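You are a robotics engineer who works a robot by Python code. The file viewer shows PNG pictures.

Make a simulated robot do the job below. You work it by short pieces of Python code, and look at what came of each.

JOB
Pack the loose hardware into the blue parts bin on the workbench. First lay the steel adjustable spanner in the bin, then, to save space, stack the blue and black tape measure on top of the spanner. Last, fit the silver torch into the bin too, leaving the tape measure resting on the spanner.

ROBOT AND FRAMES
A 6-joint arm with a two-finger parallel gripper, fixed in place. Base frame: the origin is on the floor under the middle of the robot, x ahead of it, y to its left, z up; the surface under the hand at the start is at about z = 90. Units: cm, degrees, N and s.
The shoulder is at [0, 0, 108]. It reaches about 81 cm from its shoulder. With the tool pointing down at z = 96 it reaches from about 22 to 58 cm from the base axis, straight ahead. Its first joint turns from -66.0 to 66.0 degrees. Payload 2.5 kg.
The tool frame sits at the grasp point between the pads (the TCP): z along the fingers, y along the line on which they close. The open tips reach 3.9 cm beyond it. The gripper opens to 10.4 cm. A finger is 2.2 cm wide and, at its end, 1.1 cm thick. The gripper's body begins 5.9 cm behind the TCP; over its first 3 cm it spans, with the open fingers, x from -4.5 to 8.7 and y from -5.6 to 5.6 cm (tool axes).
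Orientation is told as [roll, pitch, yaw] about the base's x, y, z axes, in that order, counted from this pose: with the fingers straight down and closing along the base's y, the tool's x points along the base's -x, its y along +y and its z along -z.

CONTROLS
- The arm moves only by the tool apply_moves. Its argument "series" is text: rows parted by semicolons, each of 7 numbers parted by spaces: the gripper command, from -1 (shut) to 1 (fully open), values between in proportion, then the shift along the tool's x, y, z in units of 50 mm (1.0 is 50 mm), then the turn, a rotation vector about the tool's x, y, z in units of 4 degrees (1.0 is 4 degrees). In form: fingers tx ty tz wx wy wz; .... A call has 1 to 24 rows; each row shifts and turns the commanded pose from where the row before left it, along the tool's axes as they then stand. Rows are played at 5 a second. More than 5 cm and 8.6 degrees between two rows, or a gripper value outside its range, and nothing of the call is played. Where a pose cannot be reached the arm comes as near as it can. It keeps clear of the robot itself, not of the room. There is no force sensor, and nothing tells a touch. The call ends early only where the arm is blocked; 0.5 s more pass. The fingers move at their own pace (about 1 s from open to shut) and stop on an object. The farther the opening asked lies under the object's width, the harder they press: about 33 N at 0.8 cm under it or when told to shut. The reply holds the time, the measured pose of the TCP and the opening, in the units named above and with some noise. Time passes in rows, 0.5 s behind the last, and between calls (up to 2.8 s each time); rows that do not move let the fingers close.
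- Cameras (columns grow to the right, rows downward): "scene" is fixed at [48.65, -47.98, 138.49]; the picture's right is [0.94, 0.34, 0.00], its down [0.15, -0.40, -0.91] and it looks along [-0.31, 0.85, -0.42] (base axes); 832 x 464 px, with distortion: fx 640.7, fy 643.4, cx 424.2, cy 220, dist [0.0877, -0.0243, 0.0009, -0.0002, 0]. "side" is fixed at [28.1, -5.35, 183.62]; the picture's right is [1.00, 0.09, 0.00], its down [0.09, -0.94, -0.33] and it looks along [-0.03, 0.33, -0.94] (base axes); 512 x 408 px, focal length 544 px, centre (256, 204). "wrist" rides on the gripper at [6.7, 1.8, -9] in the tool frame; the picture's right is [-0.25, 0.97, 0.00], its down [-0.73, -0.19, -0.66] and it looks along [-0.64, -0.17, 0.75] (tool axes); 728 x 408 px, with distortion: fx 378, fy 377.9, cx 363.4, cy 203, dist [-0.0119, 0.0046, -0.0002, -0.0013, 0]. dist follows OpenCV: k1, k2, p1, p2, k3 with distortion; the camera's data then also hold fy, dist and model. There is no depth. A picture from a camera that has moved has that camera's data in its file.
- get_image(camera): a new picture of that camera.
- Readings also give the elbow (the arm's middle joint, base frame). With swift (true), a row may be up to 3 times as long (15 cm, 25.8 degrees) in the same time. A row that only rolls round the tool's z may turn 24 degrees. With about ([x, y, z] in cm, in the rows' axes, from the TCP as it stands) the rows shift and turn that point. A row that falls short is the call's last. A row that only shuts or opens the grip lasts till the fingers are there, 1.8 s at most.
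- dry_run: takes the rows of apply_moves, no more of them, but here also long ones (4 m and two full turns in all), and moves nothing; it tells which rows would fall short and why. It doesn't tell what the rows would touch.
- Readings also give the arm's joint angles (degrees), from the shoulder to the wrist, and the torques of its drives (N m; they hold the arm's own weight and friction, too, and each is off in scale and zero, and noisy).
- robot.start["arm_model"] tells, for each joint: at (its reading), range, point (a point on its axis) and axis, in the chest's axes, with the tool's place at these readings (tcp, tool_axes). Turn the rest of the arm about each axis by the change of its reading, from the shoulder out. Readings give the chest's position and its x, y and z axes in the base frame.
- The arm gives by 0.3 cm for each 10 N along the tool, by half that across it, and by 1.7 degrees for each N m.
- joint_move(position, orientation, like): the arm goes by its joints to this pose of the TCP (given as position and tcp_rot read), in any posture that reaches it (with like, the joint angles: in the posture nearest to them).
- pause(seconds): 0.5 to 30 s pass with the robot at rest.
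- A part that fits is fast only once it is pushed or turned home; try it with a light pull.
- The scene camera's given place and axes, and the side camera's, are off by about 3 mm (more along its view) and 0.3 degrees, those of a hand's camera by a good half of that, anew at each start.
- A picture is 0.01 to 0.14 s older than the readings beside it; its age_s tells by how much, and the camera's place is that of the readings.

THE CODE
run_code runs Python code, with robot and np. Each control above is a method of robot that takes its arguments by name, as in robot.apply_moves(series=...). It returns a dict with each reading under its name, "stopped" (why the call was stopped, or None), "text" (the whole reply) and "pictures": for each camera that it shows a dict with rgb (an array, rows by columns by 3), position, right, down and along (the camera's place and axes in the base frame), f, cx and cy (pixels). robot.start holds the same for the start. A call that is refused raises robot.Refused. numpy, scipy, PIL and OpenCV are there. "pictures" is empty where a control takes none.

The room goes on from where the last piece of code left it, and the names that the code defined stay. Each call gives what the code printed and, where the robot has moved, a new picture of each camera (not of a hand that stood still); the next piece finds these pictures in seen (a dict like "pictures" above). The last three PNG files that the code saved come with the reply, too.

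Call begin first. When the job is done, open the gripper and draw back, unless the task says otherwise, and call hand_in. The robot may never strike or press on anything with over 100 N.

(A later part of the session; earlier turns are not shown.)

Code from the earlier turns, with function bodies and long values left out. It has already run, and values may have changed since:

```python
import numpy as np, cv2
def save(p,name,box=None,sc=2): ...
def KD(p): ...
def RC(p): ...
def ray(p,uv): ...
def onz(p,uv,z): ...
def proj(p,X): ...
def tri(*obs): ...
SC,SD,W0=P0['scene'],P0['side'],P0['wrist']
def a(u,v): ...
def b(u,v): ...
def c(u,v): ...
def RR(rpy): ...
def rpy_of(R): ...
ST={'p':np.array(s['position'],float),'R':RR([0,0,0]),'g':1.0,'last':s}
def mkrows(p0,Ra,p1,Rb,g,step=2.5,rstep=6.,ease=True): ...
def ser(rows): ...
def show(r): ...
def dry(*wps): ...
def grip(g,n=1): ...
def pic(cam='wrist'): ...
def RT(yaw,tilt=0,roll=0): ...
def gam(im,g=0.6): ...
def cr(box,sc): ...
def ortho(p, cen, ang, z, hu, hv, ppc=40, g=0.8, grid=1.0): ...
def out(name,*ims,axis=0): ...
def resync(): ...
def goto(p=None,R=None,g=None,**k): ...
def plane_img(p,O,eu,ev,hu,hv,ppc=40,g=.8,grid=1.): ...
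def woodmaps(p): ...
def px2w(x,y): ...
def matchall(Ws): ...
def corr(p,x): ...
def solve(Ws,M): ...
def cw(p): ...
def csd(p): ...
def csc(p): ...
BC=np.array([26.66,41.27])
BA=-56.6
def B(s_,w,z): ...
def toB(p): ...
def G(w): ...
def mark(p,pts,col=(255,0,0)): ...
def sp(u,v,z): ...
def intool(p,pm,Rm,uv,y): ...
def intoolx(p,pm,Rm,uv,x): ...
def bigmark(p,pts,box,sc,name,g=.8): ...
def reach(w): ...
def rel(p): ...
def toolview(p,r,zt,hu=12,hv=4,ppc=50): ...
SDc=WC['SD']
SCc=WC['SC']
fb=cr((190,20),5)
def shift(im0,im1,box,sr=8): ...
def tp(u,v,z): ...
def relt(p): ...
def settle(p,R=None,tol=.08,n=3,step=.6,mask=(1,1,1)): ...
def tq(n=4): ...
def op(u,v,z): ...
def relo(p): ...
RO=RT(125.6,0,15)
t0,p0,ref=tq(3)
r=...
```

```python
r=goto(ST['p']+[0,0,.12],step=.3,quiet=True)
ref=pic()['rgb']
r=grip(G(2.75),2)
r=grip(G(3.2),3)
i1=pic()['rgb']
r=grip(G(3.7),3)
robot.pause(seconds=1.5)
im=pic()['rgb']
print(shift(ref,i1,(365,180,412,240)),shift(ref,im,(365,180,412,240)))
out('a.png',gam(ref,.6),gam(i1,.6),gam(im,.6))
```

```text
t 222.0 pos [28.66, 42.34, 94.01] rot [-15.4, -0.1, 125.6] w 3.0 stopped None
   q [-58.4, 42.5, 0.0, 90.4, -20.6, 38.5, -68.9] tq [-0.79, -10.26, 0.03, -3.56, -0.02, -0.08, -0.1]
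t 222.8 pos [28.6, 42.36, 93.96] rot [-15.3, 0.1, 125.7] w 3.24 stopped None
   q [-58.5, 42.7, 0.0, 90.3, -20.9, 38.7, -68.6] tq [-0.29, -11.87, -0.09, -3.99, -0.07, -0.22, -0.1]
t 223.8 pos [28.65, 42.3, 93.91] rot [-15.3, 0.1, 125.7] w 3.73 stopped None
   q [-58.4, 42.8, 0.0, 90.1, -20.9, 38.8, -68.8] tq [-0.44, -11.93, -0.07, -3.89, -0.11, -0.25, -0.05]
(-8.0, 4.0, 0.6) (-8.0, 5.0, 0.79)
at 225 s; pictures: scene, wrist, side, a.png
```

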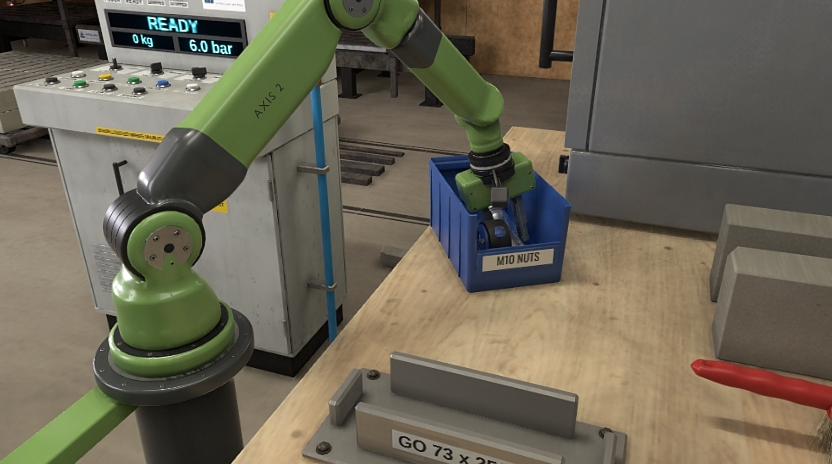

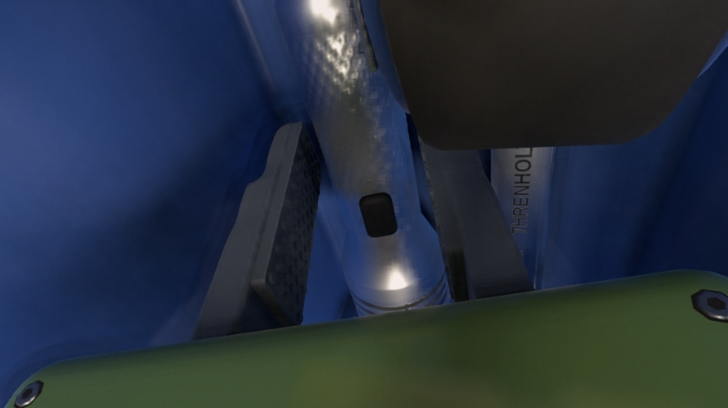

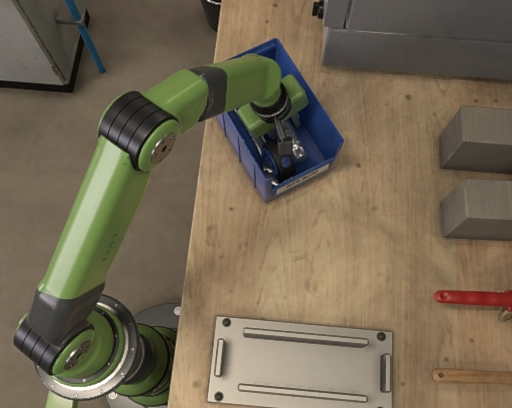

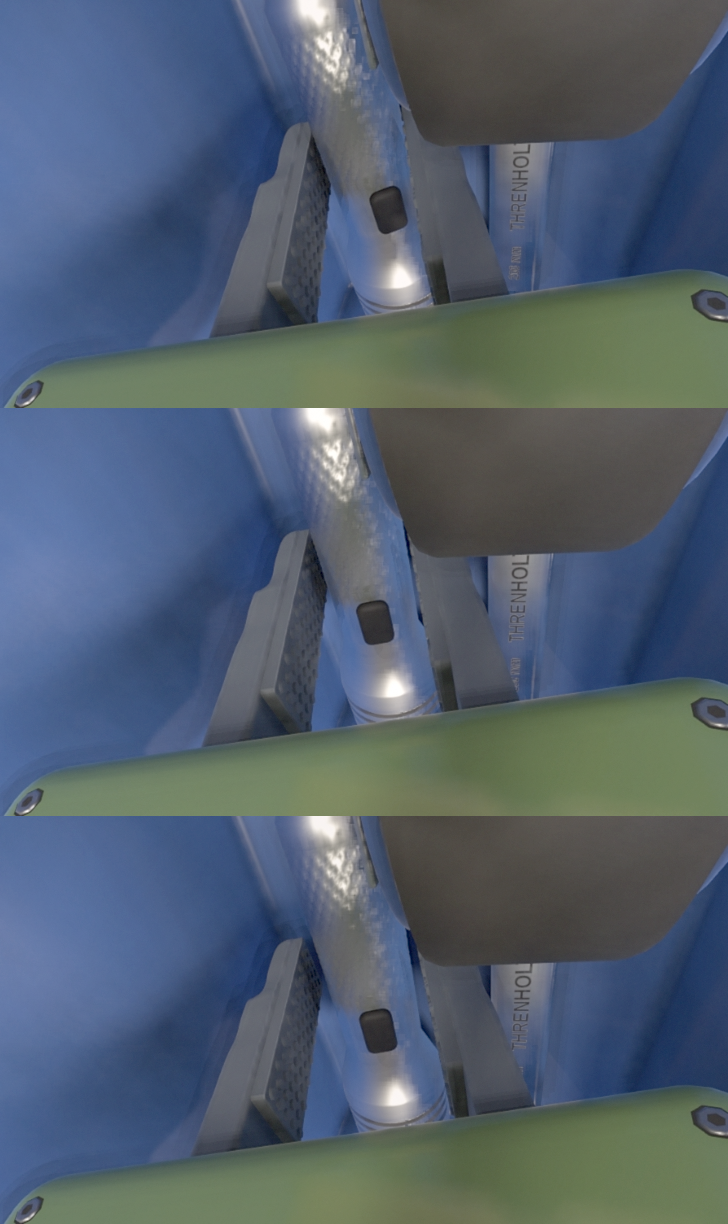

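```python
r=goto(ST['p']-3.5*RO[:,2],step=.7,quiet=True)
r=goto(ST['p']+[0,0,13],step=1.5,quiet=True)
r=goto(B(4,0.5,113),RT(123.4,0,0),quiet=True)
r=goto([32,28,114],RT(35,0),g=1.0,quiet=True)
r=goto([32,28,114],RT(BA,10),quiet=True)
r=goto(B(1.0,-0.5,113.5),RT(BA,33))
V17={'wrist':pic(),'scene':pic('scene'),'side':pic('side')}
out('a.png',ortho(cw(V17['wrist']),BC,BA,92,13,8,50,.6))
save(gam(V17['scene']['rgb'],.7),'b.png',(410,130,600,300),5)
```

```text
t 242.4 pos [26.9, 40.19, 113.34] rot [0.3, 33.0, -56.3] w 10.35 stopped None
   q [-42.9, 29.1, 0.0, 76.8, 10.0, 84.6, 64.4] tq [0.1, -11.18, 0.05, -4.44, 0.75, 0.14, -0.11]
   err [ 0.11  0.03 -0.16] [ 0.14 -0.21  0.14]
at 242 s; pictures: scene, wrist, side, a.png, b.png
```

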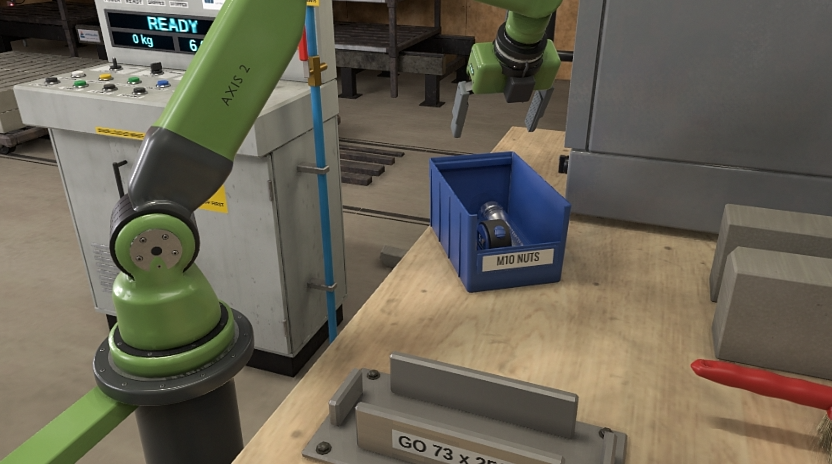

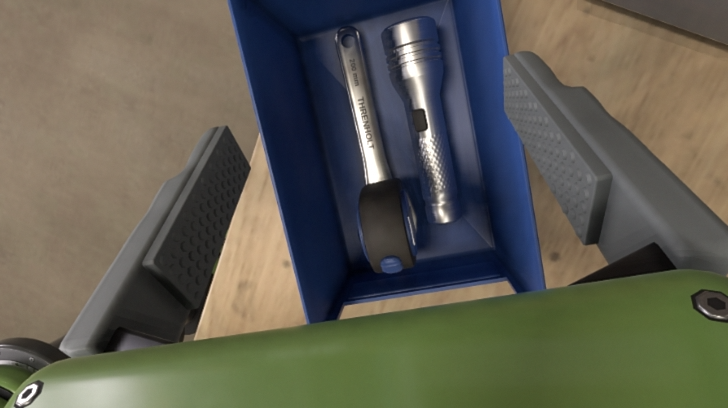

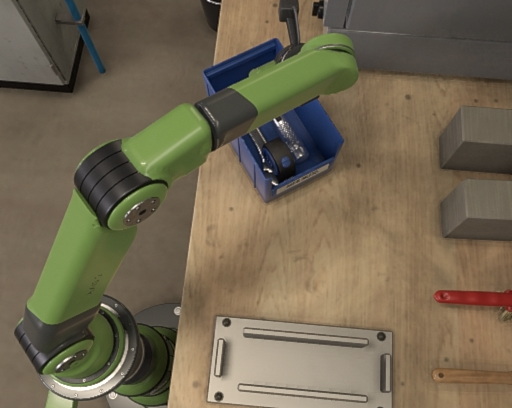

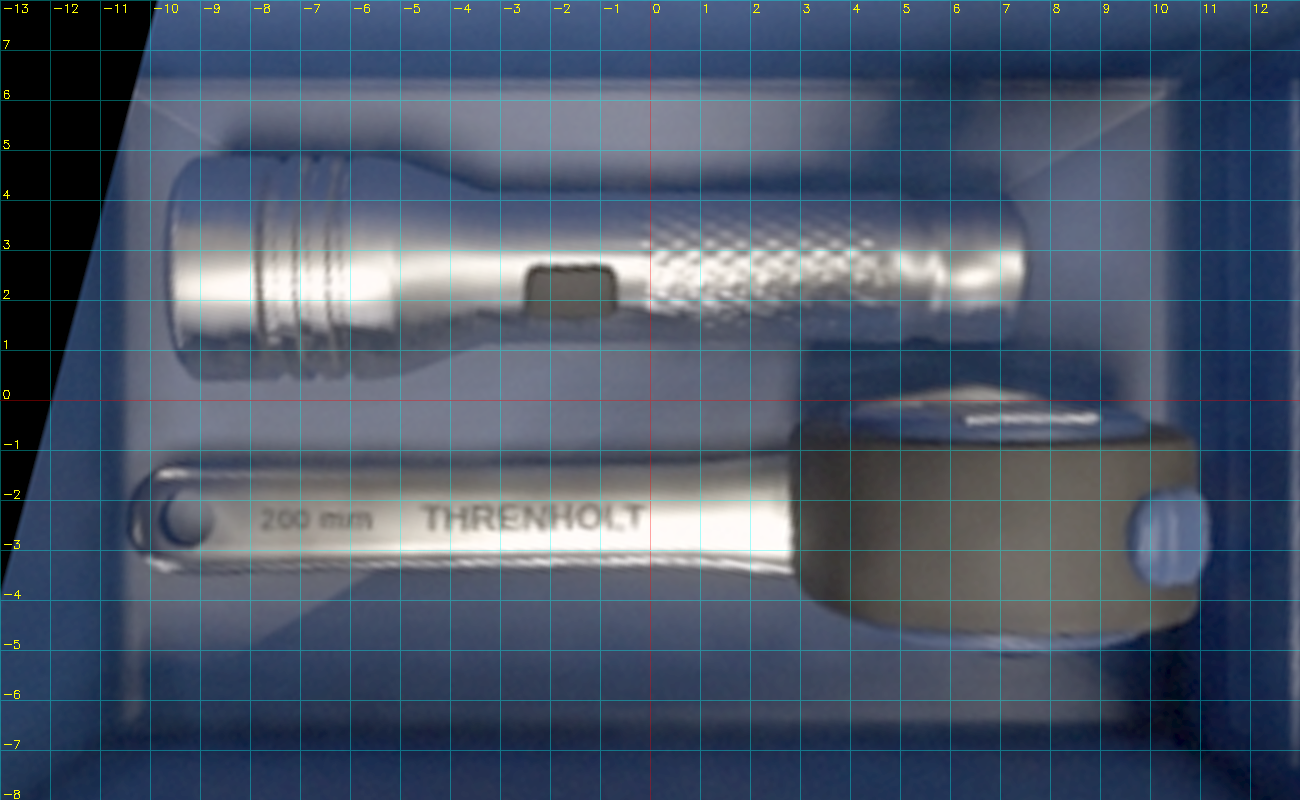

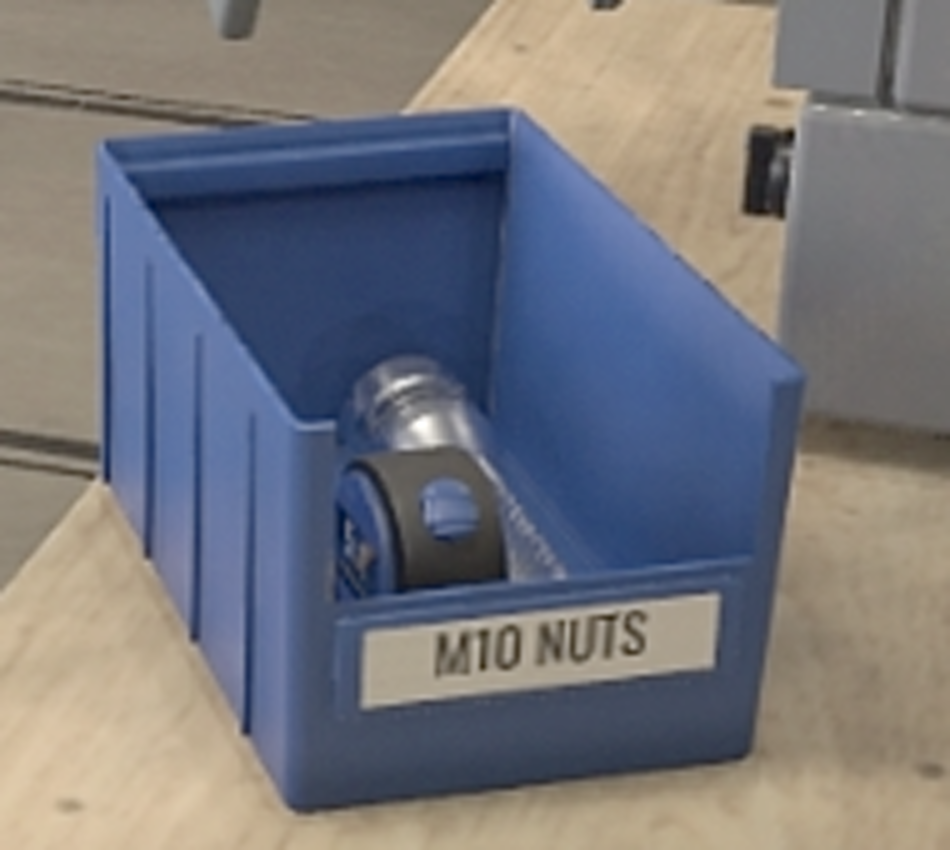

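```python
r=goto([30,20,120],RT(-40,0),quiet=True)
r=goto([32,-2,120],RT(0,0))
A1={'scene':pic('scene'),'side':pic('side')}
robot.pause(seconds=10)
A2={'scene':pic('scene'),'side':pic('side')}
print('drift in 10 s',shift(A1['side']['rgb'],A2['side']['rgb'],(228,85,312,185),4),shift(A1['scene']['rgb'],A2['scene']['rgb'],(476,198,528,248),4))
print('bin vs start',shift(SC['rgb'],A2['scene']['rgb'],(462,246,570,296),6))
print('tape button before',tri((SCc,a(667,718)),(SDc,b(741,1160))),'now',tri((csc(A2['scene']),cr((410,130),5)(448,507)),(csd(A2['side']),fb(480,710))))
save(gam(A2['side']['rgb'],.65),'a.png',(190,20,360,210),5)
save(np.clip(cv2.absdiff(A2['scene']['rgb'],SC['rgb']).astype(int)*3,0,255).astype(np.uint8),'b.png',None,1.3)
save(np.clip(cv2.absdiff(A2['side']['rgb'],SD['rgb']).astype(int)*3,0,255).astype(np.uint8),'c.png',None,1.6)
```

```text
t 248.1 pos [32.04, -2.01, 119.62] rot [0.1, -0.2, 0.2] w 10.35 stopped None
   q [3.6, 3.9, 0.0, 92.3, -30.8, 100.7, -35.0] tq [-0.22, -6.51, 0.03, -4.88, -0.08, 0.08, -0.11]
   err [ 0.04 -0.01 -0.38] [ 0.1 -0.2  0.2]
drift in 10 s (-0.0, -0.01, 1.0) (0.0, -0.01, 1.0)
bin vs start (0.0, 0.03, 0.98)
tape button before (array([42.78,  9.01, 96.28]), [0.01, 0.01]) now (array([29.87, 32.96, 97.97]), [0.02, 0.02])
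at 258 s; pictures: scene, wrist, side, a.png, b.png, c.png
```

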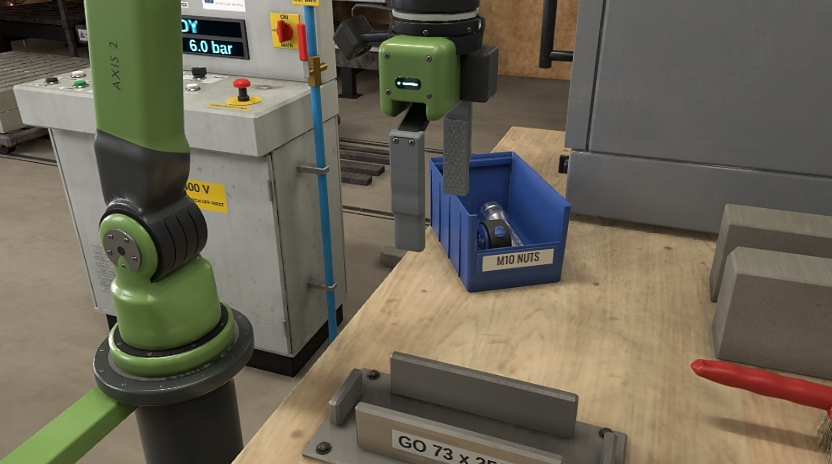

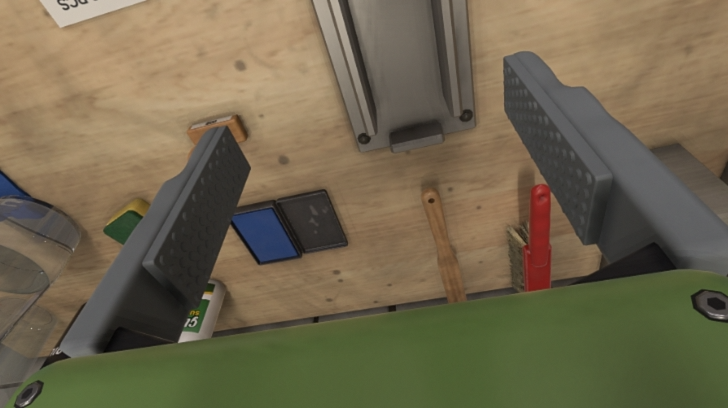

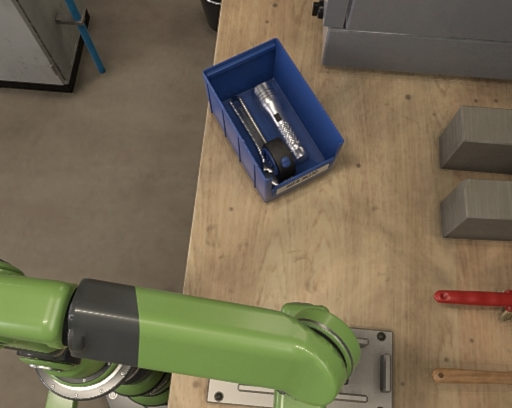

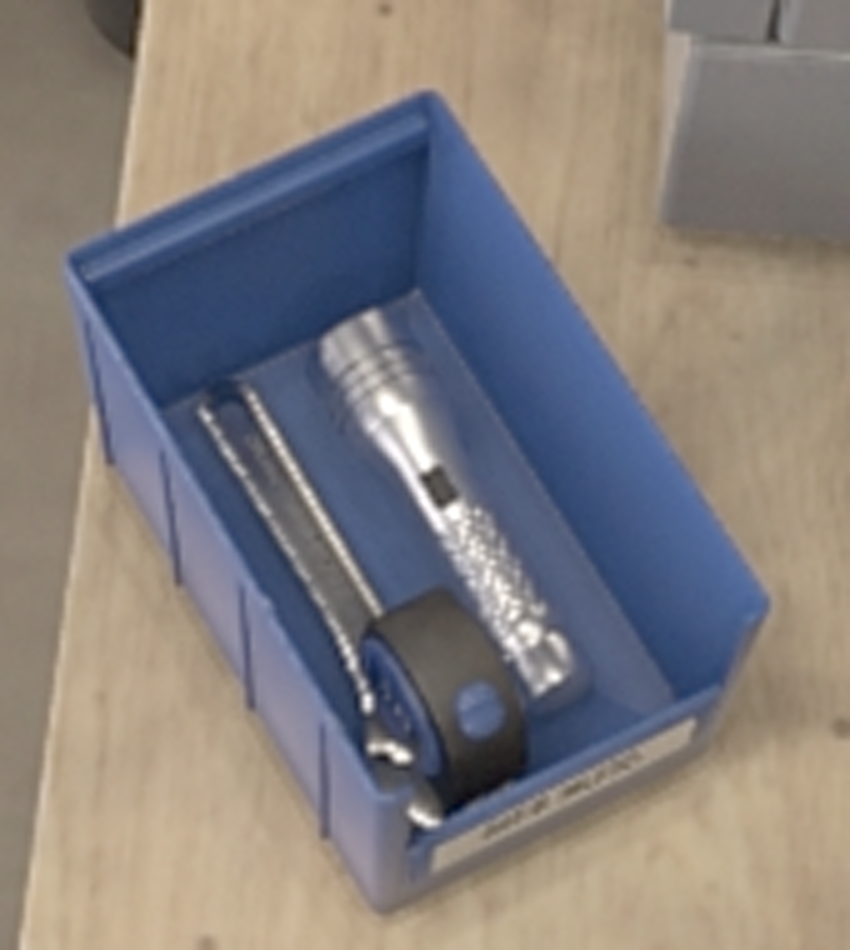

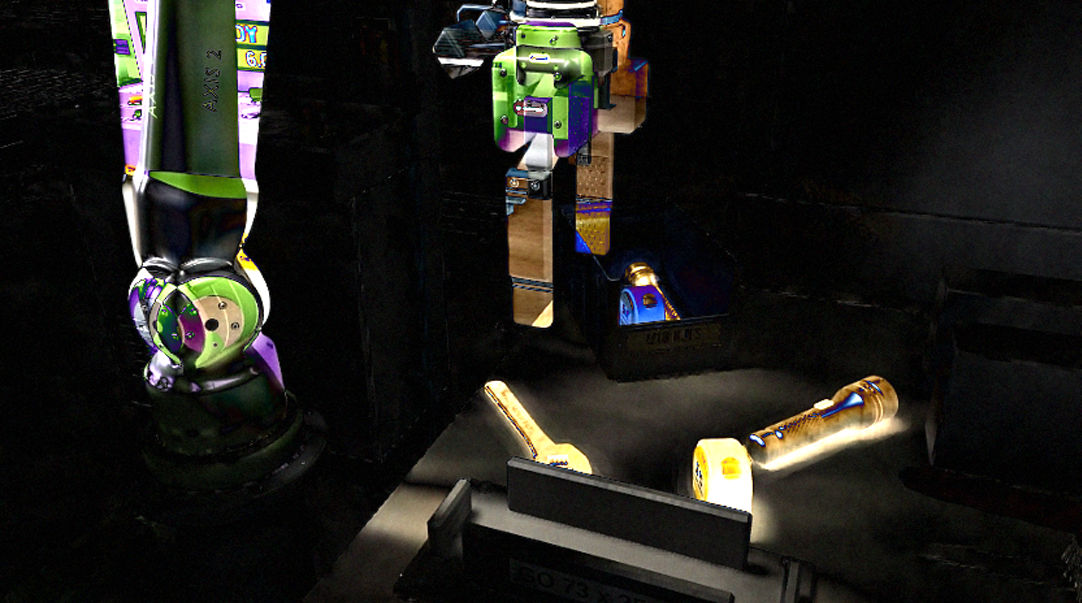

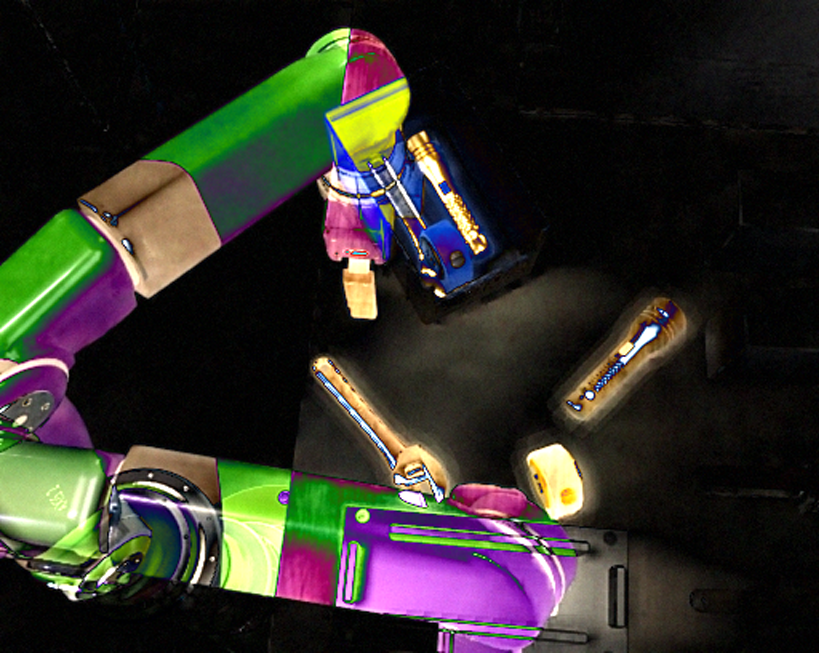

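Request:
hand_in()

```text
Handed in.
```

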